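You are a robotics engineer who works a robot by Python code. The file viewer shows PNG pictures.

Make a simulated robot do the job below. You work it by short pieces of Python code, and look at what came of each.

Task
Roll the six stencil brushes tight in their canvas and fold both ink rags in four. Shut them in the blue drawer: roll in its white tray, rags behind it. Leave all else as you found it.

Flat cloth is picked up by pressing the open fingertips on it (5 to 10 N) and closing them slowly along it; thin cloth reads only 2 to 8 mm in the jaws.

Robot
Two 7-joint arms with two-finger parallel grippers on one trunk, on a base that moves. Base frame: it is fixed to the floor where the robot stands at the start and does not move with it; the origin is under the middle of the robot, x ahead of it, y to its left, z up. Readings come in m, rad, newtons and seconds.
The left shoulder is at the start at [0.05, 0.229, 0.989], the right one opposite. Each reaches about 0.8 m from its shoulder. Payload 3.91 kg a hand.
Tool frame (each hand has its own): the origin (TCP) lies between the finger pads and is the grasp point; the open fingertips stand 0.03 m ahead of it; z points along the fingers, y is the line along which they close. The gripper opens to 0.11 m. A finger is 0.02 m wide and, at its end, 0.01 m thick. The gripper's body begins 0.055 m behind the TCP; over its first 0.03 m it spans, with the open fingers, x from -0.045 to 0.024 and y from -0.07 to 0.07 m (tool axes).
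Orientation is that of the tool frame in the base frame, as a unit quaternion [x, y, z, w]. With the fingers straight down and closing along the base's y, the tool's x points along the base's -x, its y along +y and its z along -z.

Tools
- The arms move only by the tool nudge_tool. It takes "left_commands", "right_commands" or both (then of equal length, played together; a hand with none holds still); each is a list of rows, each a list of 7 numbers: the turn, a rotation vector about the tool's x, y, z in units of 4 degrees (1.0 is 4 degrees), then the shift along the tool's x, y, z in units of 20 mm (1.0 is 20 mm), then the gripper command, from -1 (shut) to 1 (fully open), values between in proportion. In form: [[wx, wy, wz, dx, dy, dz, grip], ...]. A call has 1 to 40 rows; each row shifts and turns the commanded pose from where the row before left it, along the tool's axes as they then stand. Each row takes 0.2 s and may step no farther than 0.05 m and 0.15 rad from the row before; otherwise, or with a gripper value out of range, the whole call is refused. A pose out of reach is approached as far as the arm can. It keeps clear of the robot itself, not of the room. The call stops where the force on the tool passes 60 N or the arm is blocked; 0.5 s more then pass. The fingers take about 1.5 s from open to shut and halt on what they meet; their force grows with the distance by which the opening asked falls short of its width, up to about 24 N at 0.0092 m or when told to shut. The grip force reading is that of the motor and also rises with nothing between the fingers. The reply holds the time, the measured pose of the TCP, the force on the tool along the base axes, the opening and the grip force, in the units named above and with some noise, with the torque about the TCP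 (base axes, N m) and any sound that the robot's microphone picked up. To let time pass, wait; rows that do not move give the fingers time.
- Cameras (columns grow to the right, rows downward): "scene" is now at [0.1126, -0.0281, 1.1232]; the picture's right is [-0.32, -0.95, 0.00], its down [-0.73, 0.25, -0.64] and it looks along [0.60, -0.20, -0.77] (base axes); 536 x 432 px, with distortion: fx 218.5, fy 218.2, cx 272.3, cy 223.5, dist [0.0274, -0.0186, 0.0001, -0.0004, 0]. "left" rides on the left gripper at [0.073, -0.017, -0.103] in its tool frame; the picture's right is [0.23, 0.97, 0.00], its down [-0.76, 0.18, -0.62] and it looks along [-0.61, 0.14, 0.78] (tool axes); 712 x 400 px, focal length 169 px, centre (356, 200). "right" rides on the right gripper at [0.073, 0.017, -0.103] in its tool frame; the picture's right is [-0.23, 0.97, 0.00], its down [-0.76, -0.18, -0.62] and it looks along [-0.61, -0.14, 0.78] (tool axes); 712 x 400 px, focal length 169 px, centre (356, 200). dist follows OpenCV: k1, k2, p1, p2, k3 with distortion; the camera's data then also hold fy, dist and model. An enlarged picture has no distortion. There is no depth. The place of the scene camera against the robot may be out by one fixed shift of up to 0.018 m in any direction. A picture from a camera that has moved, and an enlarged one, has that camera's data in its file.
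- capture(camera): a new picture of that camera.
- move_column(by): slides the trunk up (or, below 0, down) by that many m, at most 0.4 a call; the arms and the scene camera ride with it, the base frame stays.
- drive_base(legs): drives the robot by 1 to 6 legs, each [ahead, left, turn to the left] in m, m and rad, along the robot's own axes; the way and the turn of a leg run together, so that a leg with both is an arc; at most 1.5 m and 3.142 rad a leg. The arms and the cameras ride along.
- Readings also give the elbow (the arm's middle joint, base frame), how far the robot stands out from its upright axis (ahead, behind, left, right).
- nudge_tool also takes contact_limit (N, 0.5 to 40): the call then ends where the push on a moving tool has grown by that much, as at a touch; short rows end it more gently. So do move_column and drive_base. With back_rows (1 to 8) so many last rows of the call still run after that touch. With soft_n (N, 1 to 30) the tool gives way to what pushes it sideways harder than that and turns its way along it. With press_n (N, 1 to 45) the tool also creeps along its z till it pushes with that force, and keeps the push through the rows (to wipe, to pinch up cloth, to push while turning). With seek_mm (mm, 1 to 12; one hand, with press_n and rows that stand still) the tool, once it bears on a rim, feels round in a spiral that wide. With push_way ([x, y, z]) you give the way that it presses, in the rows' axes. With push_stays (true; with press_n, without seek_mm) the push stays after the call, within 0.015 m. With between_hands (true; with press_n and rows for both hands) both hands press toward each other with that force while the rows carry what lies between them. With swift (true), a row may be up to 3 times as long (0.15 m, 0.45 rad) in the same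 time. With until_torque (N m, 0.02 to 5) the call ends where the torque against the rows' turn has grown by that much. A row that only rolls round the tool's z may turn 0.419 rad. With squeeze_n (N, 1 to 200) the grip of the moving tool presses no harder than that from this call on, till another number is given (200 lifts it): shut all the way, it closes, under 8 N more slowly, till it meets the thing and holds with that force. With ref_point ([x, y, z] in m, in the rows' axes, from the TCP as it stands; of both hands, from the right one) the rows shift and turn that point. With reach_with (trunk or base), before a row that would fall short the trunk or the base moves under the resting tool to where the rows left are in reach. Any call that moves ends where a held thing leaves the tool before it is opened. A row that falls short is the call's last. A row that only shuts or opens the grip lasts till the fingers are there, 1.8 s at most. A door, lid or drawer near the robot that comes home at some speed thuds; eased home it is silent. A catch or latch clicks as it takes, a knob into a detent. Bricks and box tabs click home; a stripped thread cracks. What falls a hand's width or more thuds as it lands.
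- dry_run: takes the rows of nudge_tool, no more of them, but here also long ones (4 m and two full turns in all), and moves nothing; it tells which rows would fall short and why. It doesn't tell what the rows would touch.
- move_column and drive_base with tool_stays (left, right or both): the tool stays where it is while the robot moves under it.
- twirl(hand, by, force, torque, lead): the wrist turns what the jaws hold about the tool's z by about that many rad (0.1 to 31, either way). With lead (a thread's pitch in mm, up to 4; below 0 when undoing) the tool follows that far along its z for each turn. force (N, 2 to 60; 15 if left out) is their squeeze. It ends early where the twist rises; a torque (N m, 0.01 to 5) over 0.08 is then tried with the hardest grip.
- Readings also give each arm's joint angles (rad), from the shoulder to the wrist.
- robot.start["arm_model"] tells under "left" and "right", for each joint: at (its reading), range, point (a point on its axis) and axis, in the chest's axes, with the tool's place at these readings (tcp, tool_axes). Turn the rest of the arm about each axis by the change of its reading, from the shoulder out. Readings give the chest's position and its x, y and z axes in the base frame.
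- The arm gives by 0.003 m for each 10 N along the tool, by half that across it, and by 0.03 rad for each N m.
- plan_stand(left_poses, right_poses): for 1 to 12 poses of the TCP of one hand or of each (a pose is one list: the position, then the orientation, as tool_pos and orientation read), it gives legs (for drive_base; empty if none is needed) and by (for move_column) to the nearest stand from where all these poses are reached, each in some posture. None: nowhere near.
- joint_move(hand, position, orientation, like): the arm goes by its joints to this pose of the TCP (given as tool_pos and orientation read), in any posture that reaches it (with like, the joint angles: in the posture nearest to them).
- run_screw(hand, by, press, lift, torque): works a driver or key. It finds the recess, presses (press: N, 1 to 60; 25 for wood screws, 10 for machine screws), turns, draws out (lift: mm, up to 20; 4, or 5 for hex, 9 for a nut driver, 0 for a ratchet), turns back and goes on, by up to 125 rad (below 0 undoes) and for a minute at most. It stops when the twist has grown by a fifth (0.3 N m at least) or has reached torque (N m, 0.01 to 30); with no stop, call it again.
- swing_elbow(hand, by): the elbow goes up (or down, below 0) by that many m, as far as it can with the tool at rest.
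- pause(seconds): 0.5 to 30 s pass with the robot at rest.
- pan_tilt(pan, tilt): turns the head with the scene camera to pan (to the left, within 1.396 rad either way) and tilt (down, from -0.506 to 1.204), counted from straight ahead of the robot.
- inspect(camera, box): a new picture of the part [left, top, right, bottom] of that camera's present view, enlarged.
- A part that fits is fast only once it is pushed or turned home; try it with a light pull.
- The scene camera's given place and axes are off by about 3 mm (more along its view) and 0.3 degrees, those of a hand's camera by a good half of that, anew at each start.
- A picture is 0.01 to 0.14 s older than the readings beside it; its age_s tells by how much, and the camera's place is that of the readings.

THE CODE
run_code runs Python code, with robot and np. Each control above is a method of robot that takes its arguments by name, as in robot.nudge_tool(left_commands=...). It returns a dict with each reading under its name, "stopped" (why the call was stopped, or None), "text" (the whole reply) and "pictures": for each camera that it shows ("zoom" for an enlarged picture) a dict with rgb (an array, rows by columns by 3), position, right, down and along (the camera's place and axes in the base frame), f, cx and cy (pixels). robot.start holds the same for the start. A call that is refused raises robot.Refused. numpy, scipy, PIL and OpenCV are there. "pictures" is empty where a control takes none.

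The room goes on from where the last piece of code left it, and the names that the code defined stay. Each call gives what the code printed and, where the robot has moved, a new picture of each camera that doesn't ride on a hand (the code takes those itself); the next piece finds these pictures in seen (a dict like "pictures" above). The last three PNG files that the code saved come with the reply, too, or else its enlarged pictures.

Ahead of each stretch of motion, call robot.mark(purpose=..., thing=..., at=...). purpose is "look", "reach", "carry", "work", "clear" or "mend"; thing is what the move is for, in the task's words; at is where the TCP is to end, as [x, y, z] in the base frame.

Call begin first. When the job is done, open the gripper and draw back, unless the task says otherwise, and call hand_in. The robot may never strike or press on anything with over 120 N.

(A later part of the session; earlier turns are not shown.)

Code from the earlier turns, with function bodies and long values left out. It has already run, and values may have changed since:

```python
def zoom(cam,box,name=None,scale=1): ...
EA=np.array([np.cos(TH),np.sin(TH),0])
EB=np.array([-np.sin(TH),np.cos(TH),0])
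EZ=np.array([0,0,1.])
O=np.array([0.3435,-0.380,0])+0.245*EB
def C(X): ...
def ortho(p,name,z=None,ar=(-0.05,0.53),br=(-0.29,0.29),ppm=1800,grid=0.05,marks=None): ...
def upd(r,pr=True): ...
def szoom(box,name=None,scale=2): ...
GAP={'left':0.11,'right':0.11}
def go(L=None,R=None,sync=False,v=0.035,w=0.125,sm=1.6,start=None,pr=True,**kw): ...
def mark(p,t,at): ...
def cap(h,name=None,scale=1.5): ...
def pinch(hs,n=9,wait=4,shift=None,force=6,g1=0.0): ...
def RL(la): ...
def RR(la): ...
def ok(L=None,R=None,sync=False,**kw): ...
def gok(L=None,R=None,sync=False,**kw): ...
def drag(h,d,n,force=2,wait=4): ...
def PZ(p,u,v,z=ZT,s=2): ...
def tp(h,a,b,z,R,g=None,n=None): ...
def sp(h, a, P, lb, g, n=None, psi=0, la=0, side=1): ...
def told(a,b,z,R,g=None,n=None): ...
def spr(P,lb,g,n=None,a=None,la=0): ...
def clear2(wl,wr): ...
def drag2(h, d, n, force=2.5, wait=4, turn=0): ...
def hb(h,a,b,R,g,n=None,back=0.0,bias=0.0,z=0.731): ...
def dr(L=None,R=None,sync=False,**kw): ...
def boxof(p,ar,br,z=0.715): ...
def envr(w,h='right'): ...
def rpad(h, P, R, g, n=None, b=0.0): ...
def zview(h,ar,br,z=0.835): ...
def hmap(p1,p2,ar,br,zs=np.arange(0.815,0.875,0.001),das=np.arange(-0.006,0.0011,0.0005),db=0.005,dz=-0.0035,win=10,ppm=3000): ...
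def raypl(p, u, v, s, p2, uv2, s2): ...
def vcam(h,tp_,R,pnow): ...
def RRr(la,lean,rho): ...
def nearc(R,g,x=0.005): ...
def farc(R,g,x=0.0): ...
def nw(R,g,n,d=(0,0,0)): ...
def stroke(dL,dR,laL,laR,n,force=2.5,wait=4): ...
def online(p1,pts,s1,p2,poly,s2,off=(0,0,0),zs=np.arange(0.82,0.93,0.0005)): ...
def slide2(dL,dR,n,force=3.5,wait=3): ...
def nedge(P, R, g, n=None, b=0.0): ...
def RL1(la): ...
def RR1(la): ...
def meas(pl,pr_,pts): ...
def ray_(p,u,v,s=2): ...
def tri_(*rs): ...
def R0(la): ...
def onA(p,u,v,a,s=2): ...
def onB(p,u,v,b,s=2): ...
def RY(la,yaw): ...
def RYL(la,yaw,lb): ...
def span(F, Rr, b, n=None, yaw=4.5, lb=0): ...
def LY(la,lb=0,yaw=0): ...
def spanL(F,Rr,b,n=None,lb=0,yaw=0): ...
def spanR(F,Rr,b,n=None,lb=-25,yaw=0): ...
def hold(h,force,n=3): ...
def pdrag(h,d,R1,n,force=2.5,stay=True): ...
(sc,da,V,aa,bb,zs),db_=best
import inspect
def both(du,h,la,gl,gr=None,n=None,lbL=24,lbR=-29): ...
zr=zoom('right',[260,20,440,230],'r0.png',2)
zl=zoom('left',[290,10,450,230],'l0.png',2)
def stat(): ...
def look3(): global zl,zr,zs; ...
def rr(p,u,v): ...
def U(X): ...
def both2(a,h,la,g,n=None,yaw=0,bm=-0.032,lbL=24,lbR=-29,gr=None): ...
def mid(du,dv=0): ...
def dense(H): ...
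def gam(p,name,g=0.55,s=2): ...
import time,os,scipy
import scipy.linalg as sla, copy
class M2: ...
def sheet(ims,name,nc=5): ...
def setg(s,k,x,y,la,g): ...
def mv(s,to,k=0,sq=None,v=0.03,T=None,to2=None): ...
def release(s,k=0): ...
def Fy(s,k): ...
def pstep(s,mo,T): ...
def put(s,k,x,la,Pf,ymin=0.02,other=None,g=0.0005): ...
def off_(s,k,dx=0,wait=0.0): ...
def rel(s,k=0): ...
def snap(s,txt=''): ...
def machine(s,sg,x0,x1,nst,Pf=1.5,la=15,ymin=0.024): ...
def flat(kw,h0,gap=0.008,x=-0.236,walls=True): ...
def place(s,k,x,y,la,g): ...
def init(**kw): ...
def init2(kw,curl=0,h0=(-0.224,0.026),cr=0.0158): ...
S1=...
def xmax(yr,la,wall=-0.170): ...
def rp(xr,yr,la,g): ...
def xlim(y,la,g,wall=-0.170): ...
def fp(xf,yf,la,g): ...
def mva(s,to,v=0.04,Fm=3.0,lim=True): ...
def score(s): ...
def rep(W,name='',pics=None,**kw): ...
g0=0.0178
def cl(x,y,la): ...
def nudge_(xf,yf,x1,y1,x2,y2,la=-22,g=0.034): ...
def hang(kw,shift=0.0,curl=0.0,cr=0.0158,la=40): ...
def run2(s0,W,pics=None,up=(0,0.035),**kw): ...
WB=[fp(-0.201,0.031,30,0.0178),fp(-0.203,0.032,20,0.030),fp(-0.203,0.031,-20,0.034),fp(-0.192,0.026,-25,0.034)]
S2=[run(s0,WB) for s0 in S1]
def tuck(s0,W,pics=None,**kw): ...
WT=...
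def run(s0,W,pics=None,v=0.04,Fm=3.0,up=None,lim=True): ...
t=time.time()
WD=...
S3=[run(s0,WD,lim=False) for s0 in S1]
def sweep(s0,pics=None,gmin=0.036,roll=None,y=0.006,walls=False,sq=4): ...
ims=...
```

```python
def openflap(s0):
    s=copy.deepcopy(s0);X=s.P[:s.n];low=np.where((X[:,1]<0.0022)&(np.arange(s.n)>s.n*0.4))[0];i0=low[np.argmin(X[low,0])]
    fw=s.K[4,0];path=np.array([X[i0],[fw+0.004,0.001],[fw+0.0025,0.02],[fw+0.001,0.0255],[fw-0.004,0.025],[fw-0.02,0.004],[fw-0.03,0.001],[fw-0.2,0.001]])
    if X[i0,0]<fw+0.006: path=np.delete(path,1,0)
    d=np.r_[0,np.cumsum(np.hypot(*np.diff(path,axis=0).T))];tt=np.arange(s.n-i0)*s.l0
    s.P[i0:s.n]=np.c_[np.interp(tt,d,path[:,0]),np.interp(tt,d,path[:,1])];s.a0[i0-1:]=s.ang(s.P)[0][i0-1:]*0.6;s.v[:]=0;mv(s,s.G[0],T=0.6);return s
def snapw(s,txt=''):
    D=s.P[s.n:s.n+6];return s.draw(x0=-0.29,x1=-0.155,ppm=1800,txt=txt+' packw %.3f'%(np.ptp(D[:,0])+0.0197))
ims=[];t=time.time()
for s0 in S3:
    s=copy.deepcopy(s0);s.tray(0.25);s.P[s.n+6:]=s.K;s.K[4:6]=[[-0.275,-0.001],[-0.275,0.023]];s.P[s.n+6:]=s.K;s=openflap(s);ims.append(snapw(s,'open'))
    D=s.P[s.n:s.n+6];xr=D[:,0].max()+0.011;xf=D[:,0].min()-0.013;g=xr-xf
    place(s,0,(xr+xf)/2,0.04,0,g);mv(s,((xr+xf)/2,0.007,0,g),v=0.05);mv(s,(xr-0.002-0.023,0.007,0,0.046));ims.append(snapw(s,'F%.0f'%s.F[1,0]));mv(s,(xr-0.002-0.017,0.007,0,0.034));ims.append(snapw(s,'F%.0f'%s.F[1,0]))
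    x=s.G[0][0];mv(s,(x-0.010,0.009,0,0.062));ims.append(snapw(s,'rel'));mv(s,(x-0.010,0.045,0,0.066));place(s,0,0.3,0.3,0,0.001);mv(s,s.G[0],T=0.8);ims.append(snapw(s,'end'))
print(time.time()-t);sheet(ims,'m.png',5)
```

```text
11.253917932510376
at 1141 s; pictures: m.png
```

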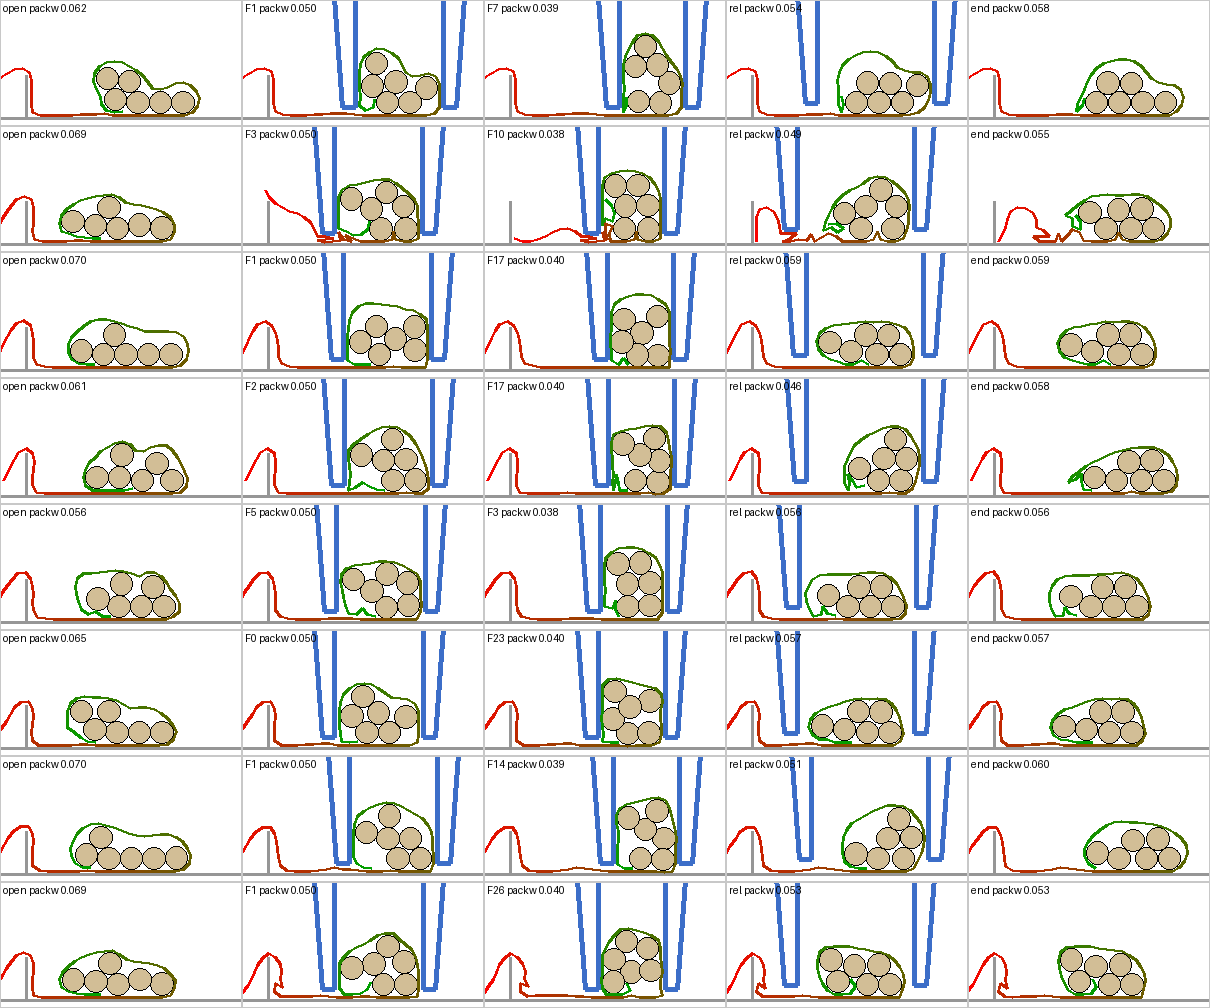

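```python
rng=np.random.default_rng(1);SS=[];t=time.time();ims=[]
for i in range(16):
    m=rng.uniform(0.3,0.75)
    kw=dict(BW=float(np.exp(rng.uniform(np.log(2.5e-6),np.log(9e-6)))),ky=float(rng.choice([50,80,150])),mcc=m,mf=rng.uniform(0.3,0.55),mcb=rng.uniform(0.3,0.6),mbb=rng.uniform(0.2,0.4))
    s=init2(kw,1.2,(-0.217,0.0305)) if i>=9 else init2(kw,-0.9,(-0.222,0.0275)) if i>=4 else init2(kw,0.0)
    SS.append(s);ims.append(snap(s,str(i)))
print(time.time()-t);sheet(ims,'m.png',6)
```

```text
17.691826820373535
at 1141 s; pictures: m.png
```

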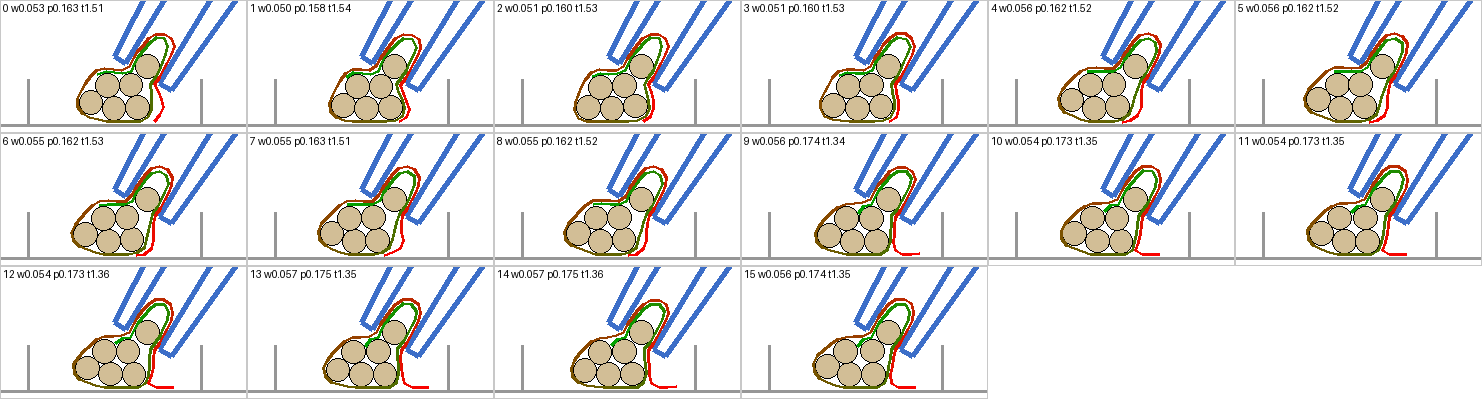

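```python
RES={}
def rep(W,name='',states=None,**kw):
    kw.setdefault('v',0.03);out=[run(s0,W,None,**kw) for s0 in (states or SS)];R=np.array([score(s) for s in out]);RES[name]=out
    print('%-10s'%name,'w',' '.join('%d'%x for x in R[:,0]*1000),'| w %.1f/%.1f p %.0f/%.0f r %.1f t %.2f'%(R[:9,0].mean()*1e3,R[9:,0].mean()*1e3,R[:9,1].mean()*1e3,R[9:,1].mean()*1e3,R[:,3].mean()*1e3,R[:,2].mean()));return R
t=time.time()
rep([rp(-0.1914,0.023,31,0.032)],'plain')
rep([rp(-0.186,0.021,31,g0),rp(-0.186,0.021,31,0.035),rp(-0.183,0.017,20,0.05)],'follow')
rep([rp(-0.186,0.021,31,g0),rp(-0.186,0.021,31,0.035),rp(-0.187,0.012,24,0.055)],'feed')
rep([fp(-0.201,0.031,30,g0),fp(-0.203,0.032,20,0.026),fp(-0.203,0.031,-10,0.04),fp(-0.192,0.026,-10,0.05),fp(-0.184,0.025,-10,0.05)],'nudge10')
print(time.time()-t)
```

```text
plain      w 67 60 75 65 60 60 63 64 65 73 81 82 85 81 63 81 | w 64.9/78.4 p 171/195 r 41.6 t 1.51
follow     w 57 60 60 69 61 61 66 64 65 60 64 63 62 66 60 76 | w 63.0/64.9 p 166/180 r 36.7 t 1.49
feed       w 55 53 57 70 66 62 68 70 70 62 77 84 74 77 61 78 | w 64.0/73.7 p 165/189 r 39.8 t 1.50
nudge10    w 69 65 76 70 73 69 79 79 80 66 59 64 71 69 63 69 | w 73.6/66.5 p 185/180 r 38.4 t 1.42
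56.767009258270264
at 1141 s; pictures: none, as the robot has not moved
```

```python
t=time.time()
rep([rp(-0.186,0.021,31,g0),rp(-0.186,0.021,31,0.035),rp(-0.181,0.020,12,0.055)],'f12')
rep([rp(-0.186,0.021,31,g0),rp(-0.186,0.021,31,0.035),rp(-0.181,0.014,16,0.06)],'f16low')
rep([rp(-0.184,0.021,24,g0),rp(-0.184,0.021,24,0.035),rp(-0.183,0.017,20,0.05)],'f24')
rep([rp(-0.189,0.019,40,g0),rp(-0.189,0.019,40,0.035),rp(-0.183,0.017,20,0.05)],'f40')
rep([rp(-0.189,0.021,31,g0),rp(-0.189,0.021,31,0.035),rp(-0.186,0.017,20,0.05)],'fshort')
rep([rp(-0.186,0.021,31,g0),rp(-0.186,0.021,31,0.035),rp(-0.183,0.017,20,0.05)],'fvert',up=(0,0.04))
print(time.time()-t)
sheet([snap(s,str(i)) for i,s in enumerate(RES['follow'])],'m.png',6)
```

```text
f12        w 58 59 60 69 61 61 65 64 65 60 64 63 62 66 60 76 | w 62.9/64.9 p 166/180 r 36.9 t 1.49
f16low     w 55 56 60 70 62 62 69 65 67 60 65 63 62 68 60 76 | w 63.2/65.3 p 166/181 r 37.1 t 1.49
f24        w 64 58 61 66 65 64 68 63 68 67 74 74 63 63 58 73 | w 64.4/67.9 p 168/184 r 37.9 t 1.49
f40        w 56 55 62 66 61 61 64 65 65 70 77 78 74 86 74 79 | w 61.9/77.4 p 166/193 r 39.8 t 1.51
fshort     w 57 62 60 67 60 61 64 64 64 72 61 74 62 86 62 74 | w 62.5/70.6 p 166/187 r 38.6 t 1.49
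fvert      w 68 63 69 69 61 61 67 64 65 70 64 80 75 79 62 76 | w 65.7/72.8 p 171/189 r 39.1 t 1.49
71.15950894355774
at 1141 s; pictures: m.png
```

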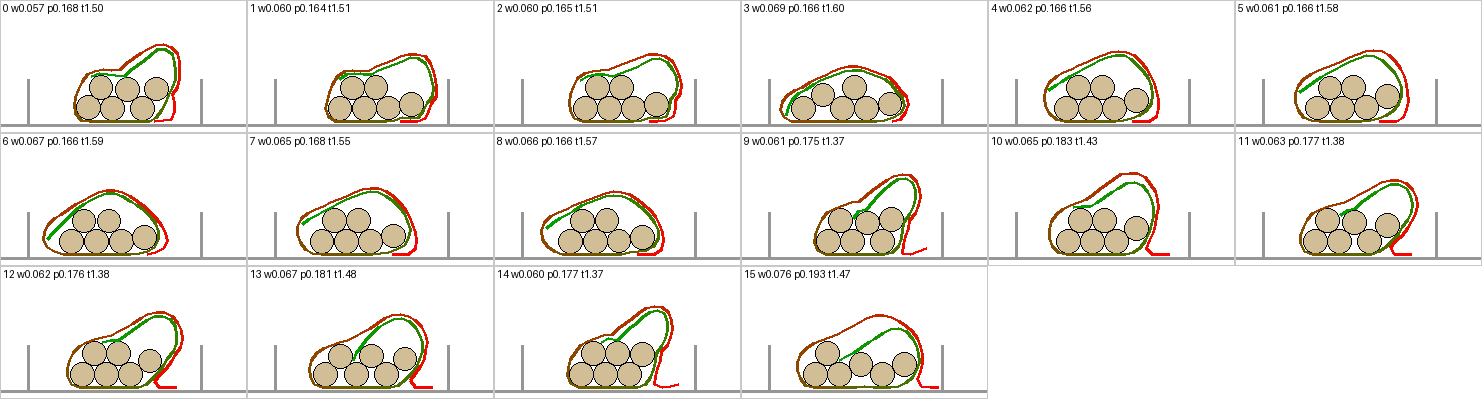

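```python
t=time.time()
FOL=[rp(-0.186,0.021,31,g0),rp(-0.186,0.021,31,0.035),rp(-0.183,0.017,20,0.05)]
rep([cl(-0.205,0.038,35),cl(-0.224,0.038,40),cl(-0.225,0.029,42),cl(-0.205,0.026,40)]+FOL,'redoA')
rep([cl(-0.205,0.038,35),cl(-0.224,0.038,25),cl(-0.226,0.029,25),cl(-0.203,0.025,42)]+FOL,'redoB')
print(time.time()-t)
sheet([snap(s,str(i)) for i,s in enumerate(RES['redoA'])]+[snap(s,str(i)) for i,s in enumerate(RES['redoB'])],'m.png',6)
```

```text
redoA      w 59 59 62 65 61 61 66 63 66 68 61 63 62 65 58 71 | w 62.7/64.4 p 167/180 r 37.6 t 1.46
redoB      w 59 58 65 69 61 61 66 64 65 68 62 64 62 62 63 76 | w 63.4/65.6 p 167/180 r 37.4 t 1.47
52.781245708465576
at 1141 s; pictures: m.png
```

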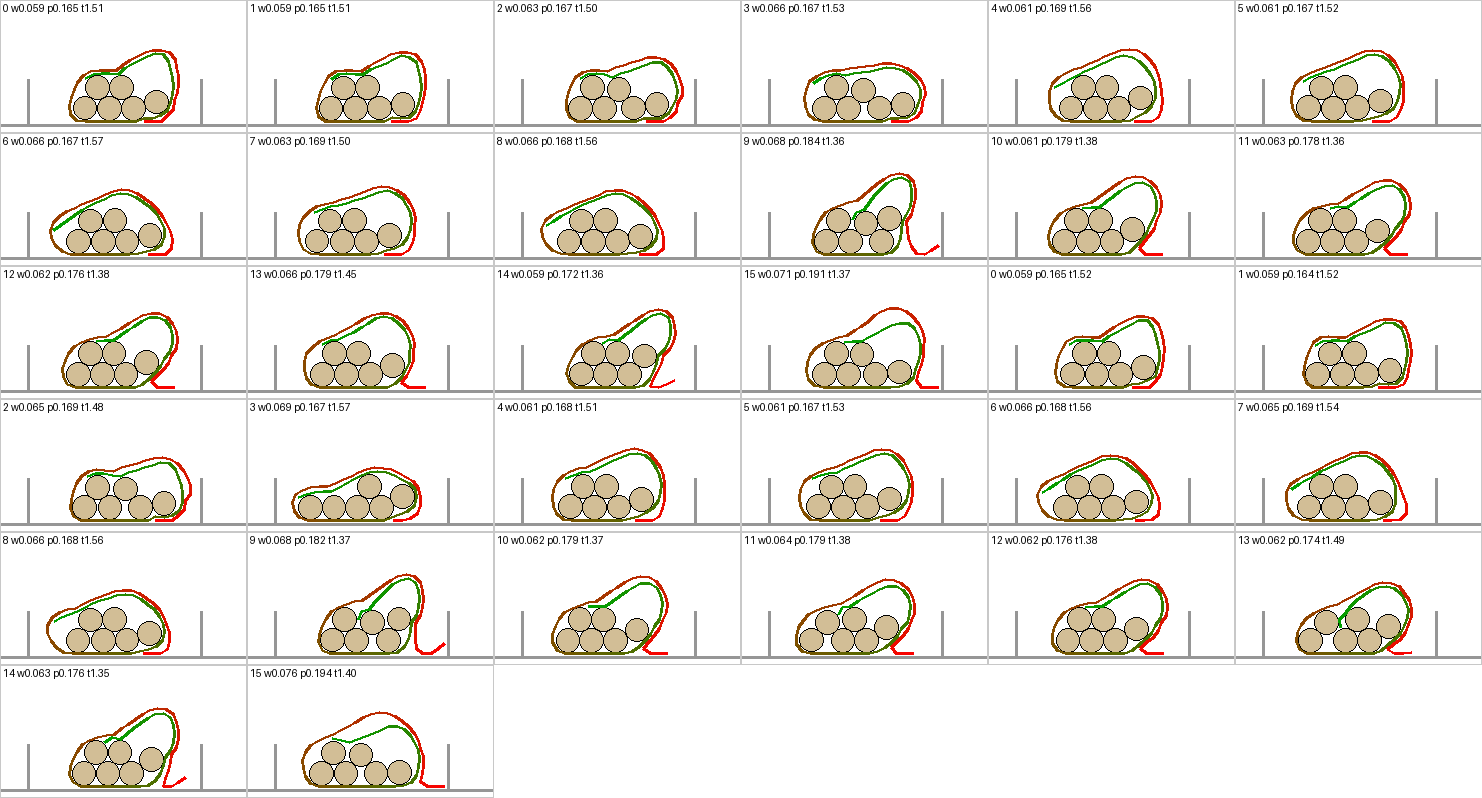

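```python
rng=np.random.default_rng(2);SF=[];t=time.time()
for i in range(12):
    kw=dict(BW=float(np.exp(rng.uniform(np.log(2e-6),np.log(6e-6)))),ky=float(rng.choice([50,80,150])),mcc=rng.uniform(0.3,0.7),mf=rng.uniform(0.3,0.55),mcb=0.4,mbb=0.3)
    s=init2(kw,1.2,(-0.217,0.0305)) if i>=9 else init2(kw,-0.9,(-0.222,0.0275)) if i>=4 else init2(kw,0.0)
    a,b=s.pm[s.I],s.pm[s.A];s.mu=np.where((a==1)&(b==1),0.03,np.where((a==1)&(b==0),0.25,s.mu));mv(s,s.G[0],T=0.3);SF.append(s)
rep(FOL,'follow',SF)
rep([fp(-0.201,0.031,30,g0),fp(-0.203,0.032,20,0.026),fp(-0.203,0.031,-20,0.03),fp(-0.192,0.026,-25,0.03),fp(-0.182,0.024,-25,0.03)],'nudge',SF)
rep([cl(-0.194,0.040,10),cl(-0.194,0.040,-20),cl(-0.196,0.029,-25),cl(-0.222,0.027,-30),rp(-0.214,0.032,-20,0.03),rp(-0.214,0.031,22,0.034),rp(-0.232,0.026,25,0.034)],'delta',SF,lim=False)
print(time.time()-t)
sheet([snap(s,k[:3]+str(i)) for k in ('follow','nudge','delta') for i,s in enumerate(RES[k])],'m.png',6)
```

```text
follow     w 69 70 69 68 68 69 70 67 69 66 72 71 | w 69.2/70.5 p 166/182 r 36.1 t 1.53
nudge      w 59 60 68 68 68 61 63 66 68 62 67 66 | w 65.0/65.6 p 168/172 r 35.0 t 1.51
delta      w 70 70 69 63 65 64 69 67 66 62 64 64 | w 67.4/63.7 p 165/171 r 35.7 t 1.51
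64.0275182723999
at 1141 s; pictures: m.png
```

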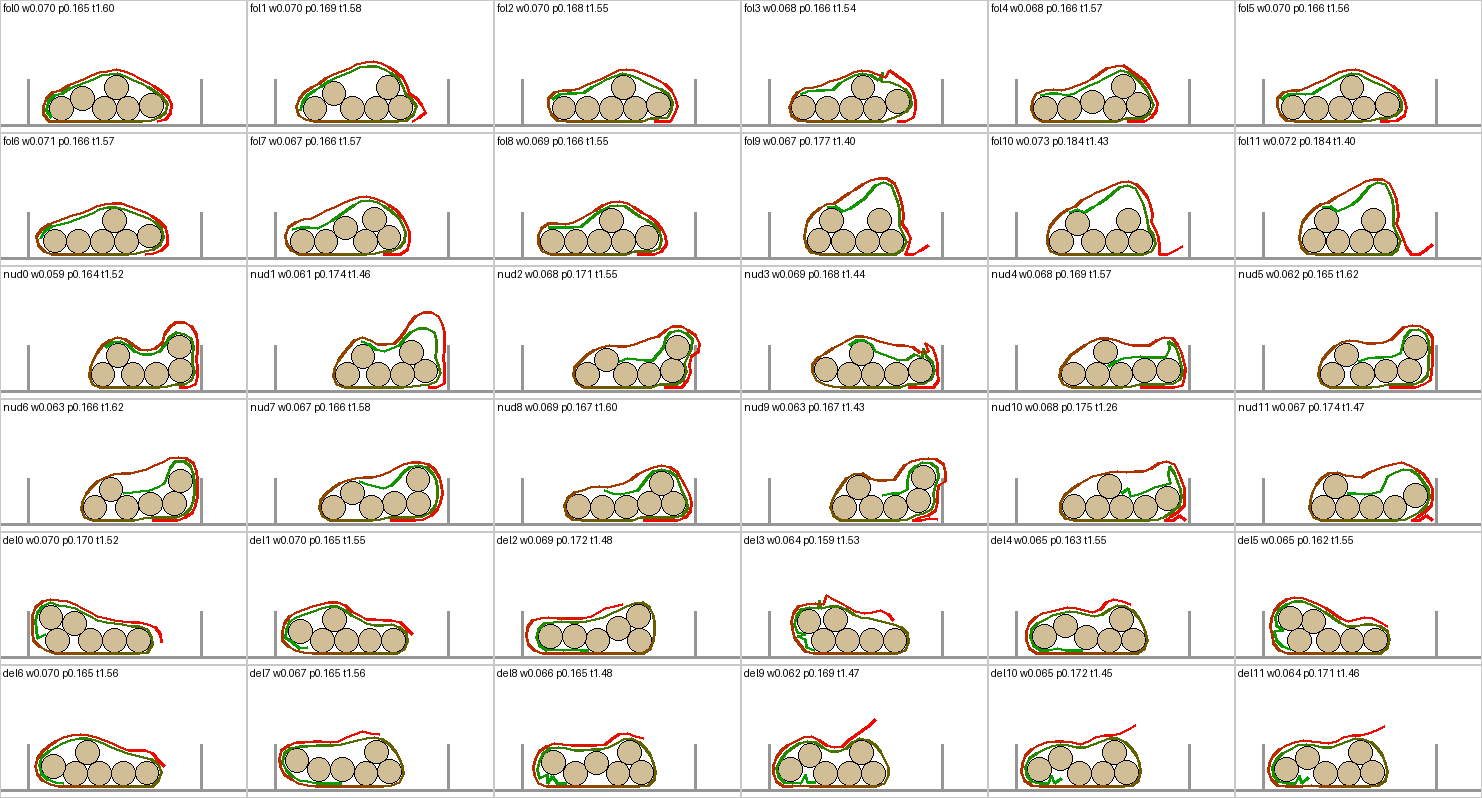

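```python
MIX=[SS[i] for i in (0,2,4,6,8)]+[SF[i] for i in (1,3,5,7)]+[SS[10],SS[13],SF[9],SF[11]]
t=time.time()
N0=[fp(-0.201,0.031,30,g0),fp(-0.203,0.032,20,0.026),fp(-0.203,0.031,-20,0.03),fp(-0.192,0.026,-25,0.03),fp(-0.182,0.024,-25,0.03)]
rep(N0,'N0',MIX)
N1=[rp(-0.186,0.021,31,g0),rp(-0.186,0.021,31,0.032),rp(-0.181,0.021,18,0.036),fp(-0.210,0.030,-15,0.04),fp(-0.196,0.026,-20,0.045),fp(-0.186,0.025,-20,0.045)]
rep(N1,'N1',MIX)
N2=[rp(-0.186,0.021,31,g0),fp(-0.203,0.031,24,0.024),fp(-0.203,0.030,0,0.024),fp(-0.200,0.029,-10,0.045),fp(-0.186,0.025,-12,0.05),fp(-0.188,0.032,-12,0.05)]
rep(N2,'N2',MIX)
print(time.time()-t)
sheet([snap(s,k[:3]+' '+str(i)) for k in ('N0','N1','N2') for i,s in enumerate(RES[k][:12])],'m.png',6)
```

```text
N0         w 64 60 61 63 63 60 68 61 66 75 65 62 66 | w 63.3/67.4 p 168/178 r 35.8 t 1.49
N1         w 59 65 65 65 65 68 68 68 68 72 67 60 70 | w 66.1/67.9 p 166/171 r 35.7 t 1.50
N2         w 60 63 64 62 64 61 64 68 68 72 71 67 61 | w 64.2/68.2 p 167/183 r 35.9 t 1.49
51.674835443496704
at 1141 s; pictures: m.png
```

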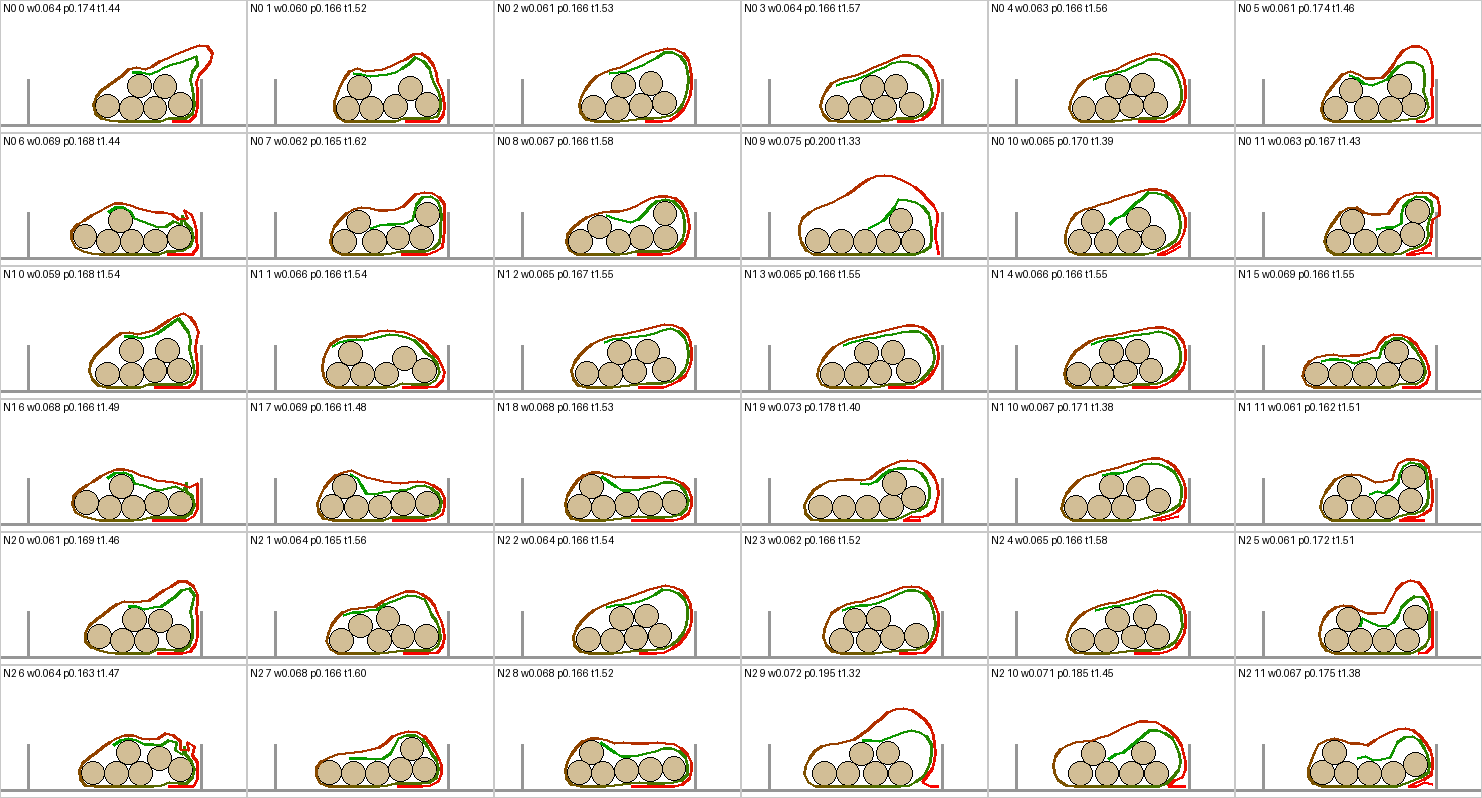

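```python
def fsweep(s0,pics=None,xe=-0.208,y=0.005,la=0):
    s=copy.deepcopy(s0);xf=s.P[:s.n,0].min()-0.003;g=0.075
    place(s,0,*fp(xf,0.04,la,g));s.fing[1]=(0.2,0.3,0,1)
    def to(x,yy,v=0.03,Fm=None):
        x0,y0=s.fing[0][:2];n=int(np.hypot(x-x0,yy-y0)/v/0.01)+1
        for i in range(1,n+1):
            s.fing[0]=(x0+(x-x0)*i/n,y0+(yy-y0)*i/n,la,-1);s.step()
            if Fm and -s.F[0,0]>Fm: break
    to(xf,y,0.05);to(xe,y,Fm=12)
    if pics is not None: pics.append(snap(s,'sw'))
    to(s.fing[0][0]-0.024,y+0.003);to(s.fing[0][0],0.045,0.05);place(s,0,0.3,0.3,0,0.001);mv(s,s.G[0],T=1.0)
    if pics is not None: pics.append(snap(s,'end'))
    return s
ims=[];t=time.time();O_=[]
for s0 in RES['N1'][:12]:
    ims.append(snap(s0,'N1'));O_.append(score(fsweep(s0,ims)))
print(np.round(np.array(O_).mean(0),4),time.time()-t);sheet(ims,'m.png',6)
```

```text
[0.0566 0.155  1.585  0.0298] 15.846183061599731
at 1141 s; pictures: m.png
```

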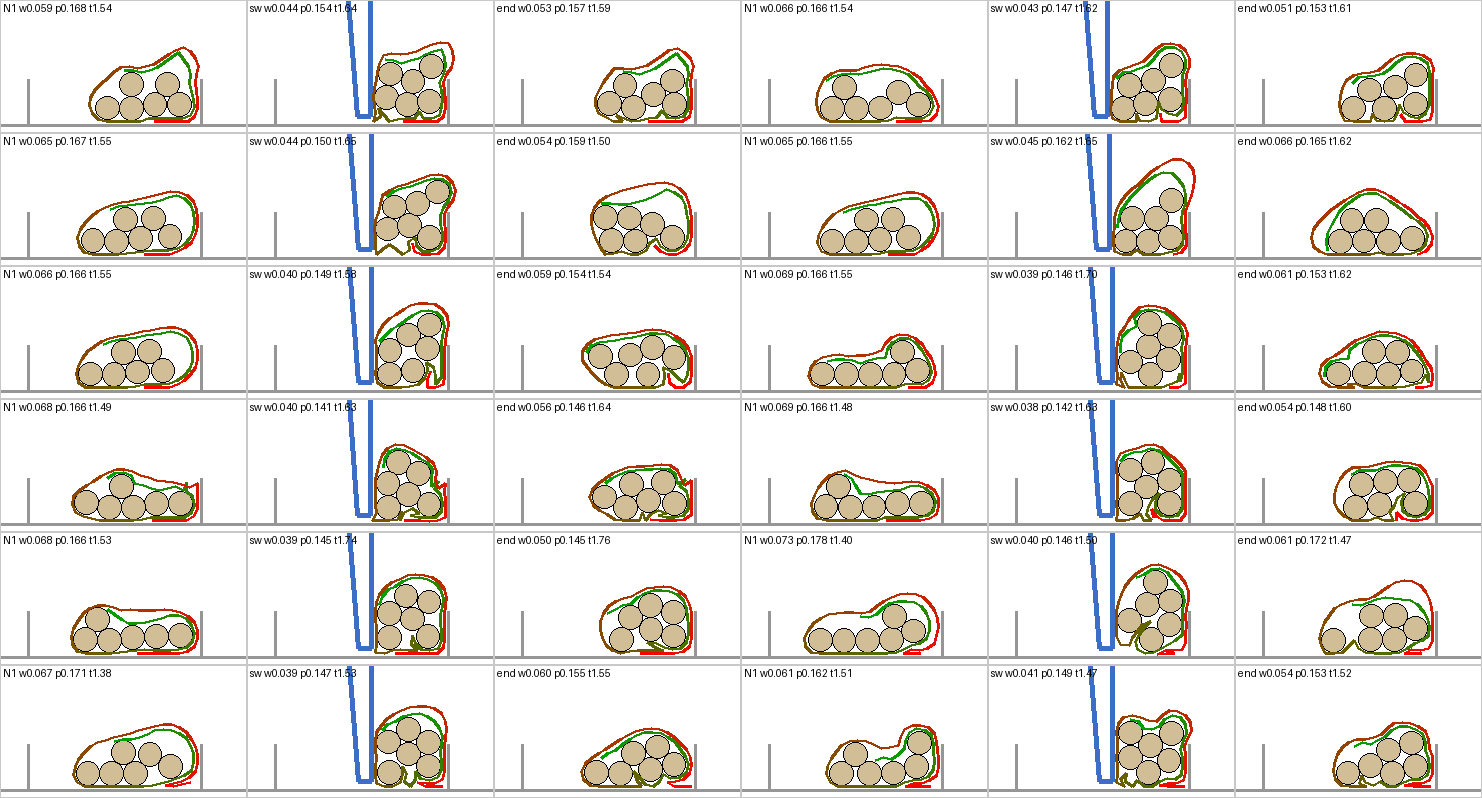

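```python
FLL,FLR=0.692,0.6888
P=[both2(-0.192,0.0232,31,0.0125,3,0,-0.022),both2(-0.156,0.0232,31,0.0125,7,0,-0.022)]
for wl,wr in P: print('L',envr(wl,'left'),'R',envr(wr,'right'))
# clearances of the later steps with the wall 0.038 further back
for nm,(x,y,la,g) in [('n1',fp(-0.210+0.038,0.027,-15,0.04)),('n2',fp(-0.196+0.038,0.023,-20,0.045)),('sw',(-0.205+0.038,0.006,0,0.08))]:
    wl,wr=both2(x,y,la,g);print(nm,round(x,3),round(y,3),'L',envr(wl,'left'),'R',envr(wr,'right'),clear2(wl,wr))
mark('work','canvas roll with brushes',P[-1][0][0])
r=gok([p[0] for p in P],[p[1] for p in P],True,squeeze_n=5,contact_limit=6)
stat();look3();gam(zr,'r0.png',0.7);gam(zl,'l0.png',0.7)
```

```text
Traceback (most recent call last):
  File "code541", line 3, in <module>
    P=[both2(-0.192,0.0232,31,0.0125,3,0,-0.022),both2(-0.156,0.0232,31,0.0125,7,0,-0.022)]
       ~~~~~^^^^^^^^^^^^^^^^^^^^^^^^^^^^^^^^^^^^
  File "code502", line 6, in both2
    return told(l[0],l[1],FLL+h,LY(la,lbL,yaw),g,n),told(r[0],r[1],FLR+h,RYL(la,yaw,lbR),g if gr is None else gr,n)
           ~~~~^^^^^^^^^^^^^^^^^^^^^^^^^^^^^^^^^^^^
  File "code134", line 5, in told
    w=(tip(a,b,z,R),R,g);return w+(n,) if n else w
       ~~~^^^^^^^^^
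  File "code12", line 26, in tip
    def tip(a,b,z,R): return W(a,b,z)-0.03*R[:,2]
                             ~^^^^^^^
TypeError: 'list' object is not callable
at 1141 s; pictures: none, as the robot has not moved
```

```python
def W(a,b,z): return O+a*EA+b*EB+z*EZ
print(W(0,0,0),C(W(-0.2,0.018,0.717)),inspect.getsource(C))
import types
def deps(f,seen):
    def names(co):
        n=set(co.co_names)
        for c in co.co_consts:
            if isinstance(c,types.CodeType): n|=names(c)
        return n
    for n in names(f.__code__):
        if n in globals() and n not in seen:
            seen[n]=globals()[n]
            if isinstance(seen[n],types.FunctionType) and seen[n].__code__.co_filename.startswith('code'): deps(seen[n],seen)
seen_={}
for f in [go,gok,ok,dr,told,tp,spanL,spanR,sp,spr,hb,hold,pdrag,drag,drag2,pinch,slide2,clear2,envr,cap,szoom,zoom,zview,boxof,PZ,ray_,tri_,ortho,hmap,vcam,RL,RR,nedge,rpad,upd]: deps(f,seen_)
for n,v in sorted(seen_.items()):
    print(n,v.__code__.co_filename if isinstance(v,types.FunctionType) else (type(v).__name__,str(v)[:50].replace('\n',' ')),end=' | ')
```

```text
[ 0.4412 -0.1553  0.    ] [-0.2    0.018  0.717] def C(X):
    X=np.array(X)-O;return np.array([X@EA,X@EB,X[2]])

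at 1141 s; pictures: none, as the robot has not moved
```

```python
FLL,FLR=0.692,0.6888
P=[both2(-0.192,0.0232,31,0.0125,3,0,-0.022),both2(-0.156,0.0232,31,0.0125,7,0,-0.022)]
for wl,wr in P: print(C(wl[0]+0.03*wl[1][:,2]),C(wr[0]+0.03*wr[1][:,2]),'L',envr(wl,'left'),'R',envr(wr,'right'))
for nm,(x,y,la,g) in [('n1',fp(-0.210+0.038,0.027,-15,0.04)),('n2',fp(-0.196+0.038,0.023,-20,0.045)),('sw',(-0.205+0.038,0.006,0,0.08))]:
    wl,wr=both2(x,y,la,g);print(nm,round(x,3),round(y,3),'L',envr(wl,'left'),'R',envr(wr,'right'),clear2(wl,wr))
assert min(envr(P[1][1],'right'))>0.008
mark('work','canvas roll with brushes',P[-1][0][0])
r=gok([p[0] for p in P],[p[1] for p in P],True,squeeze_n=5,contact_limit=6)
stat();look3();gam(zr,'r0.png',0.7);gam(zl,'l0.png',0.7)
```

```text
[-0.192   0.0181  0.7152] [-0.192  -0.0621  0.712 ] L [0.061, 0.05, 0.189, 0.089, 0.24, 0.057] R [0.056, 0.049, 0.035, 0.245, 0.074, 0.059]
[-0.156   0.0181  0.7152] [-0.156  -0.0621  0.712 ] L [0.096, 0.086, 0.189, 0.089, 0.24, 0.021] R [0.092, 0.084, 0.035, 0.245, 0.074, 0.023]
n1 -0.153 0.032 L [0.031, 0.023, 0.196, 0.111, 0.245, 0.103] R [0.03, 0.022, 0.042, 0.266, 0.089, 0.101] (0.012, 0.012, 0.062)
n2 -0.137 0.031 L [0.036, 0.031, 0.193, 0.108, 0.243, 0.094] R [0.035, 0.03, 0.039, 0.264, 0.086, 0.093] (0.012, 0.012, 0.062)
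sw -0.167 0.006 L [0.038, 0.025, 0.188, 0.104, 0.236, 0.097] R [0.038, 0.025, 0.033, 0.261, 0.079, 0.097] (0.012, 0.012, 0.062)
rows 12 t=1143.3 stop None
  l tip [-0.1569  0.0179  0.7149] err [-0.9 -0.1 -0.3] 0.2deg F [-0.  -1.   0.7] gap 0.0197 gf 4.8 q [ 1.05  0.37 -1.26  1.56 -1.4   1.49 -0.37]
  r tip [-0.1571 -0.0622  0.7122] err [-1.1 -0.   0.2] 0.2deg F [-1.7  0.4  0.8] gap 0.0178 gf 4.5 q [ 1.2   0.78 -1.51  1.7  -1.12  1.33 -0.64]
   ["left joints allow a turn about the tool's z of: [2.618, -4.014]", "right joints allow a turn about the tool's z of: [4.189, -2.443]"]
left [-0.1569  0.0179  0.7149] gap 0.0197 cmd 0.0125 gf 4.8 [-0.  -1.   0.7]
right [-0.1571 -0.0622  0.7122] gap 0.0178 cmd 0.0125 gf 4.5 [-1.7  0.4  0.8]
at 1143 s; pictures: scene, s0.png, r0.png, l0.png
```

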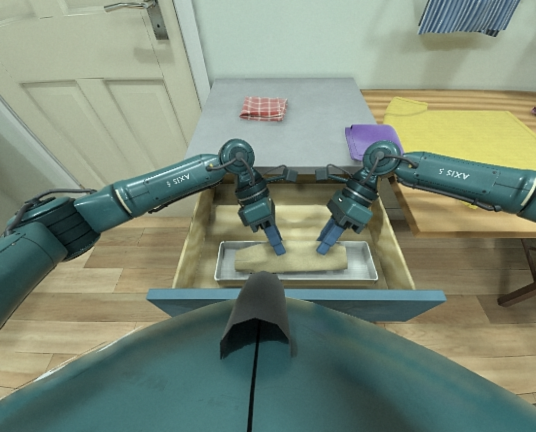

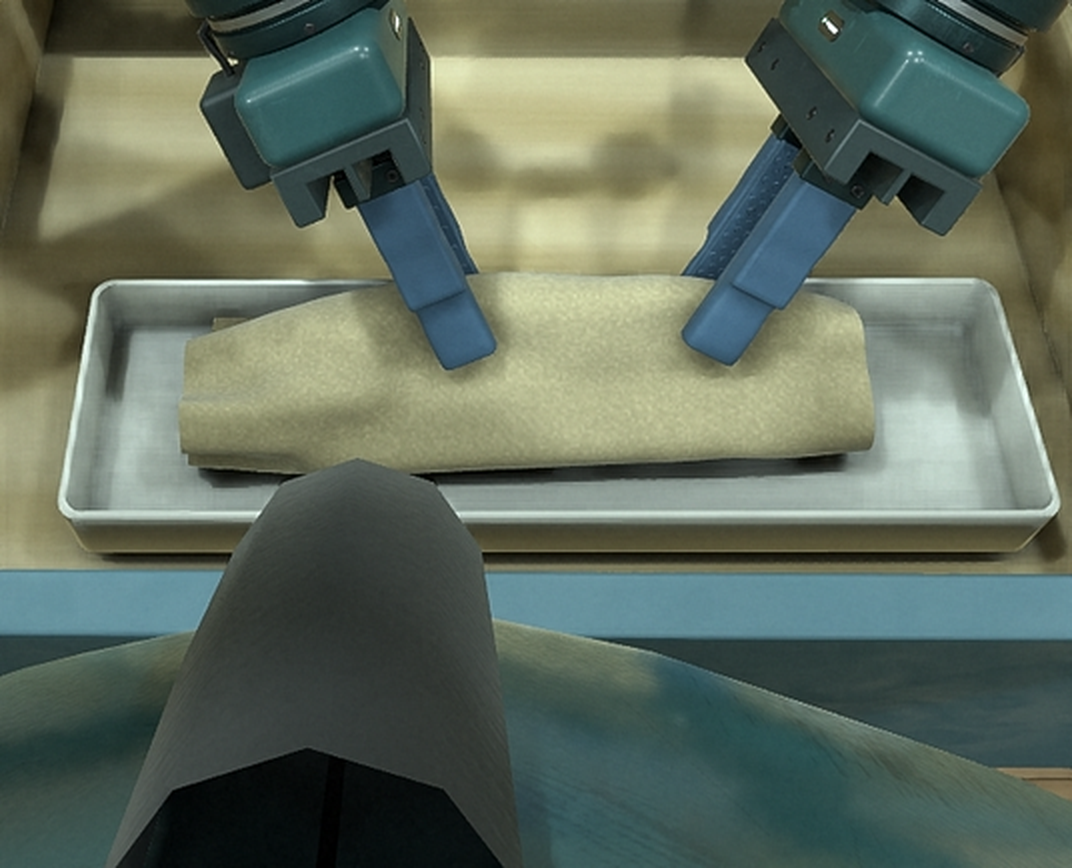

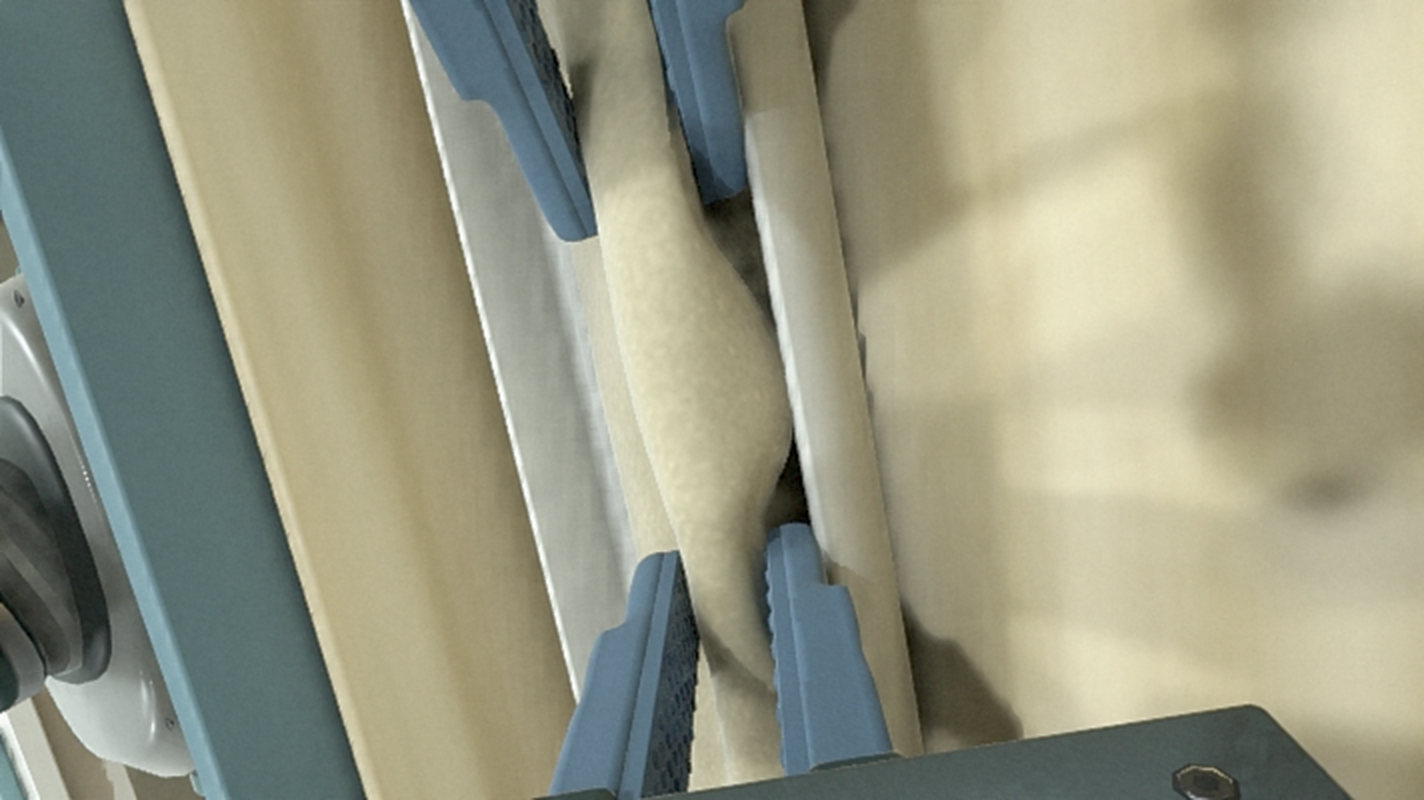

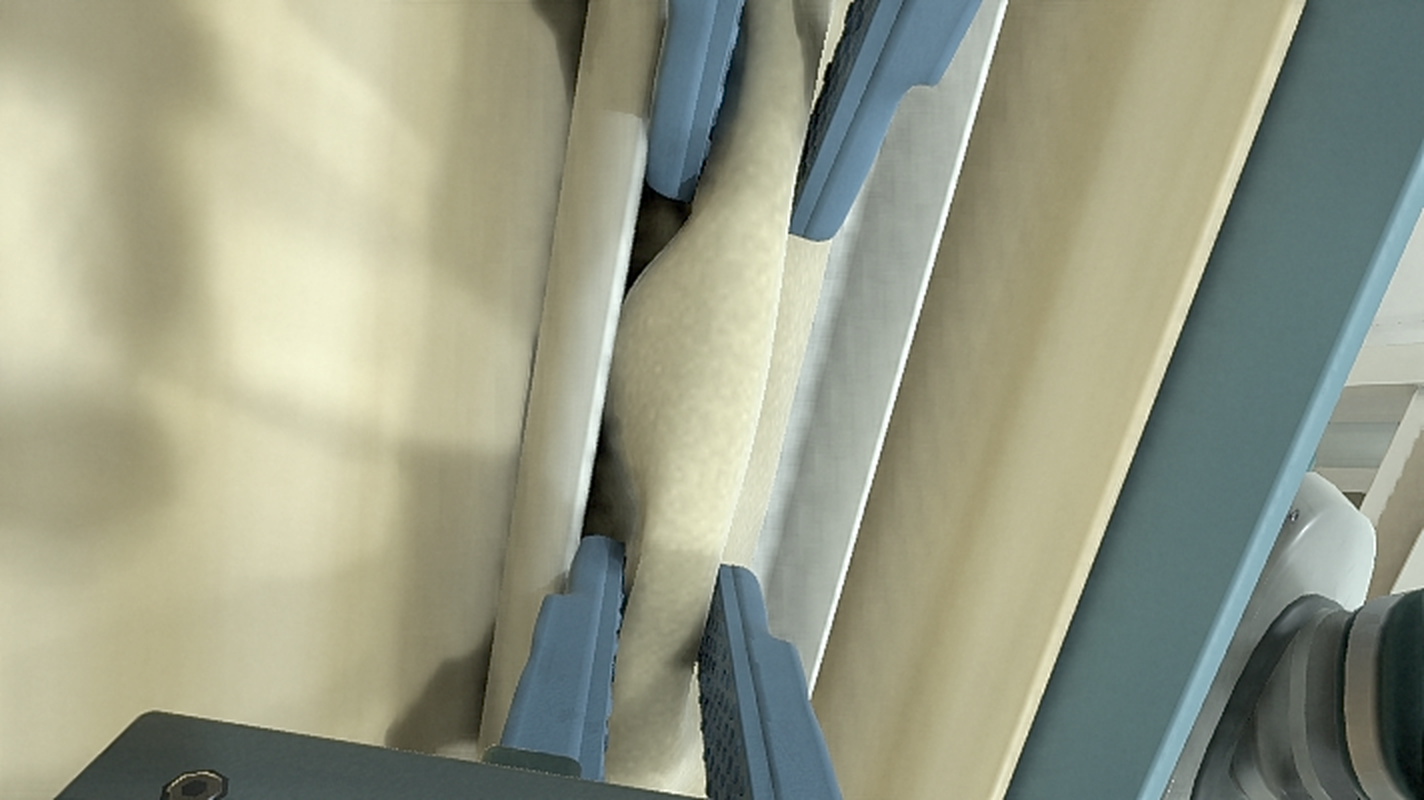

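```python
for u,v in [(130,283),(300,283),(900,282),(130,514),(700,513),(1000,512)]: print('rim',(u,v),PZ(zs,u,v,0.716))
for u,v in [(200,455),(450,472),(600,466),(800,455),(870,448)]: print('front',(u,v),PZ(zs,u,v,0.701))
for u,v in [(582,520),(630,250)]: print('L rim',PZ(zl,u,v,0.716))
for u,v in [(808,690),(945,200)]: print('L frim',PZ(zl,u,v,0.716))
for u,v in [(756,200),(812,520)]: print('R rim (right told)',PZ(zr,u,v,0.712))
for u,v in [(490,350),(575,700)]: print('R frim',PZ(zr,u,v,0.712))
for u,v in [(757,560),(790,410),(828,260)]: print('L front',[PZ(zl,u,v,z) for z in (0.705,0.712)])
```

```text
rim (130, 283) [-0.1362  0.1418  0.716 ]
rim (300, 283) [-0.1361  0.0788  0.716 ]
rim (900, 282) [-0.1353 -0.1437  0.716 ]
rim (130, 514) [-0.2259  0.1303  0.716 ]
rim (700, 513) [-0.2252 -0.0582  0.716 ]
rim (1000, 512) [-0.2247 -0.1576  0.716 ]
front (200, 455) [-0.1979  0.1118  0.701 ]
front (450, 472) [-0.2042  0.0238  0.701 ]
front (600, 466) [-0.2018 -0.0287  0.701 ]
front (800, 455) [-0.1975 -0.0995  0.701 ]
front (870, 448) [-0.1948 -0.1247  0.701 ]
L rim [-0.1317  0.0059  0.716 ]
L rim [-0.1319 -0.0457  0.716 ]
L frim [-0.2216  0.042   0.716 ]
L frim [-0.2223 -0.0949  0.716 ]
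R rim (right told) [-0.1337  0.0091  0.712 ]
R rim (right told) [-0.1343 -0.0526  0.712 ]
R frim [-0.2266  0.016   0.712 ]
R frim [-0.2277 -0.0868  0.712 ]
L front [array([-0.1967,  0.0062,  0.705 ]), array([-0.1897,  0.0062,  0.712 ])]
L front [array([-0.1955, -0.0349,  0.705 ]), array([-0.1885, -0.0326,  0.712 ])]
L front [array([-0.1961, -0.0721,  0.705 ]), array([-0.1891, -0.0679,  0.712 ])]
at 1143 s; pictures: none, as the robot has not moved
```

```python
GAP['left']=0.0197;GAP['right']=0.0185
def B2(w,n): x,y,la,g=w;return both2(x,y,la,g,n,0,-0.022)
Wn=[rp(-0.1484,0.018,31,0.032),rp(-0.1465,0.0185,18,0.036),rp(-0.1450,0.030,-2,0.035),fp(-0.1735,0.027,-15,0.04)]
P=[B2(w,n) for w,n in zip(Wn,(4,4,4,3))]
for wl,wr in P: print(C(wl[0]+0.03*wl[1][:,2]),'L',envr(wl,'left'),'R',envr(wr,'right'))
mark('work','canvas roll with brushes',P[-1][0][0])
r=gok([p[0] for p in P],[p[1] for p in P],True,sm=1.0,contact_limit=6)
stat();look3();gam(zr,'r0.png',0.7);gam(zl,'l0.png',0.7)
```

```text
[-0.1621  0.0181  0.7182] L [0.084, 0.071, 0.19, 0.09, 0.241, 0.027] R [0.084, 0.071, 0.037, 0.245, 0.076, 0.029]
[-0.1636  0.0181  0.7161] L [0.067, 0.061, 0.197, 0.097, 0.245, 0.054] R [0.064, 0.056, 0.045, 0.251, 0.087, 0.055]
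[-0.1625  0.0181  0.7214] L [0.04, 0.031, 0.207, 0.104, 0.253, 0.095] R [0.04, 0.028, 0.053, 0.258, 0.095, 0.095]
[-0.1542  0.0181  0.7242] L [0.029, 0.022, 0.205, 0.102, 0.255, 0.104] R [0.028, 0.021, 0.05, 0.257, 0.098, 0.103]
rows 16 t=1146.9 stop None
  l tip [-0.1542  0.018   0.7238] err [ 0.  -0.2 -0.3] 0.2deg F [-0.2 -0.4 -0.5] gap 0.0397 gf 0.1 q [ 1.08  0.52 -1.42  2.16 -2.23  1.29 -0.04]
  r tip [-0.1541 -0.0622  0.7213] err [ 0.2 -0.1  0.4] 0.2deg F [-1.4 -0.4  0.6] gap 0.0393 gf 0.2 q [ 1.18  1.05 -1.56  2.3  -2.03  0.9  -0.33]
   ["left joints allow a turn about the tool's z of: [4.363, -3.84]", "right joints allow a turn about the tool's z of: [3.491, -3.142]"]
left [-0.1542  0.018   0.7238] gap 0.0397 cmd 0.0400 gf 0.1 [-0.2 -0.4 -0.5]
right [-0.1541 -0.0622  0.7213] gap 0.0393 cmd 0.0400 gf 0.2 [-1.4 -0.4  0.6]
at 1147 s; pictures: scene, s0.png, r0.png, l0.png
```

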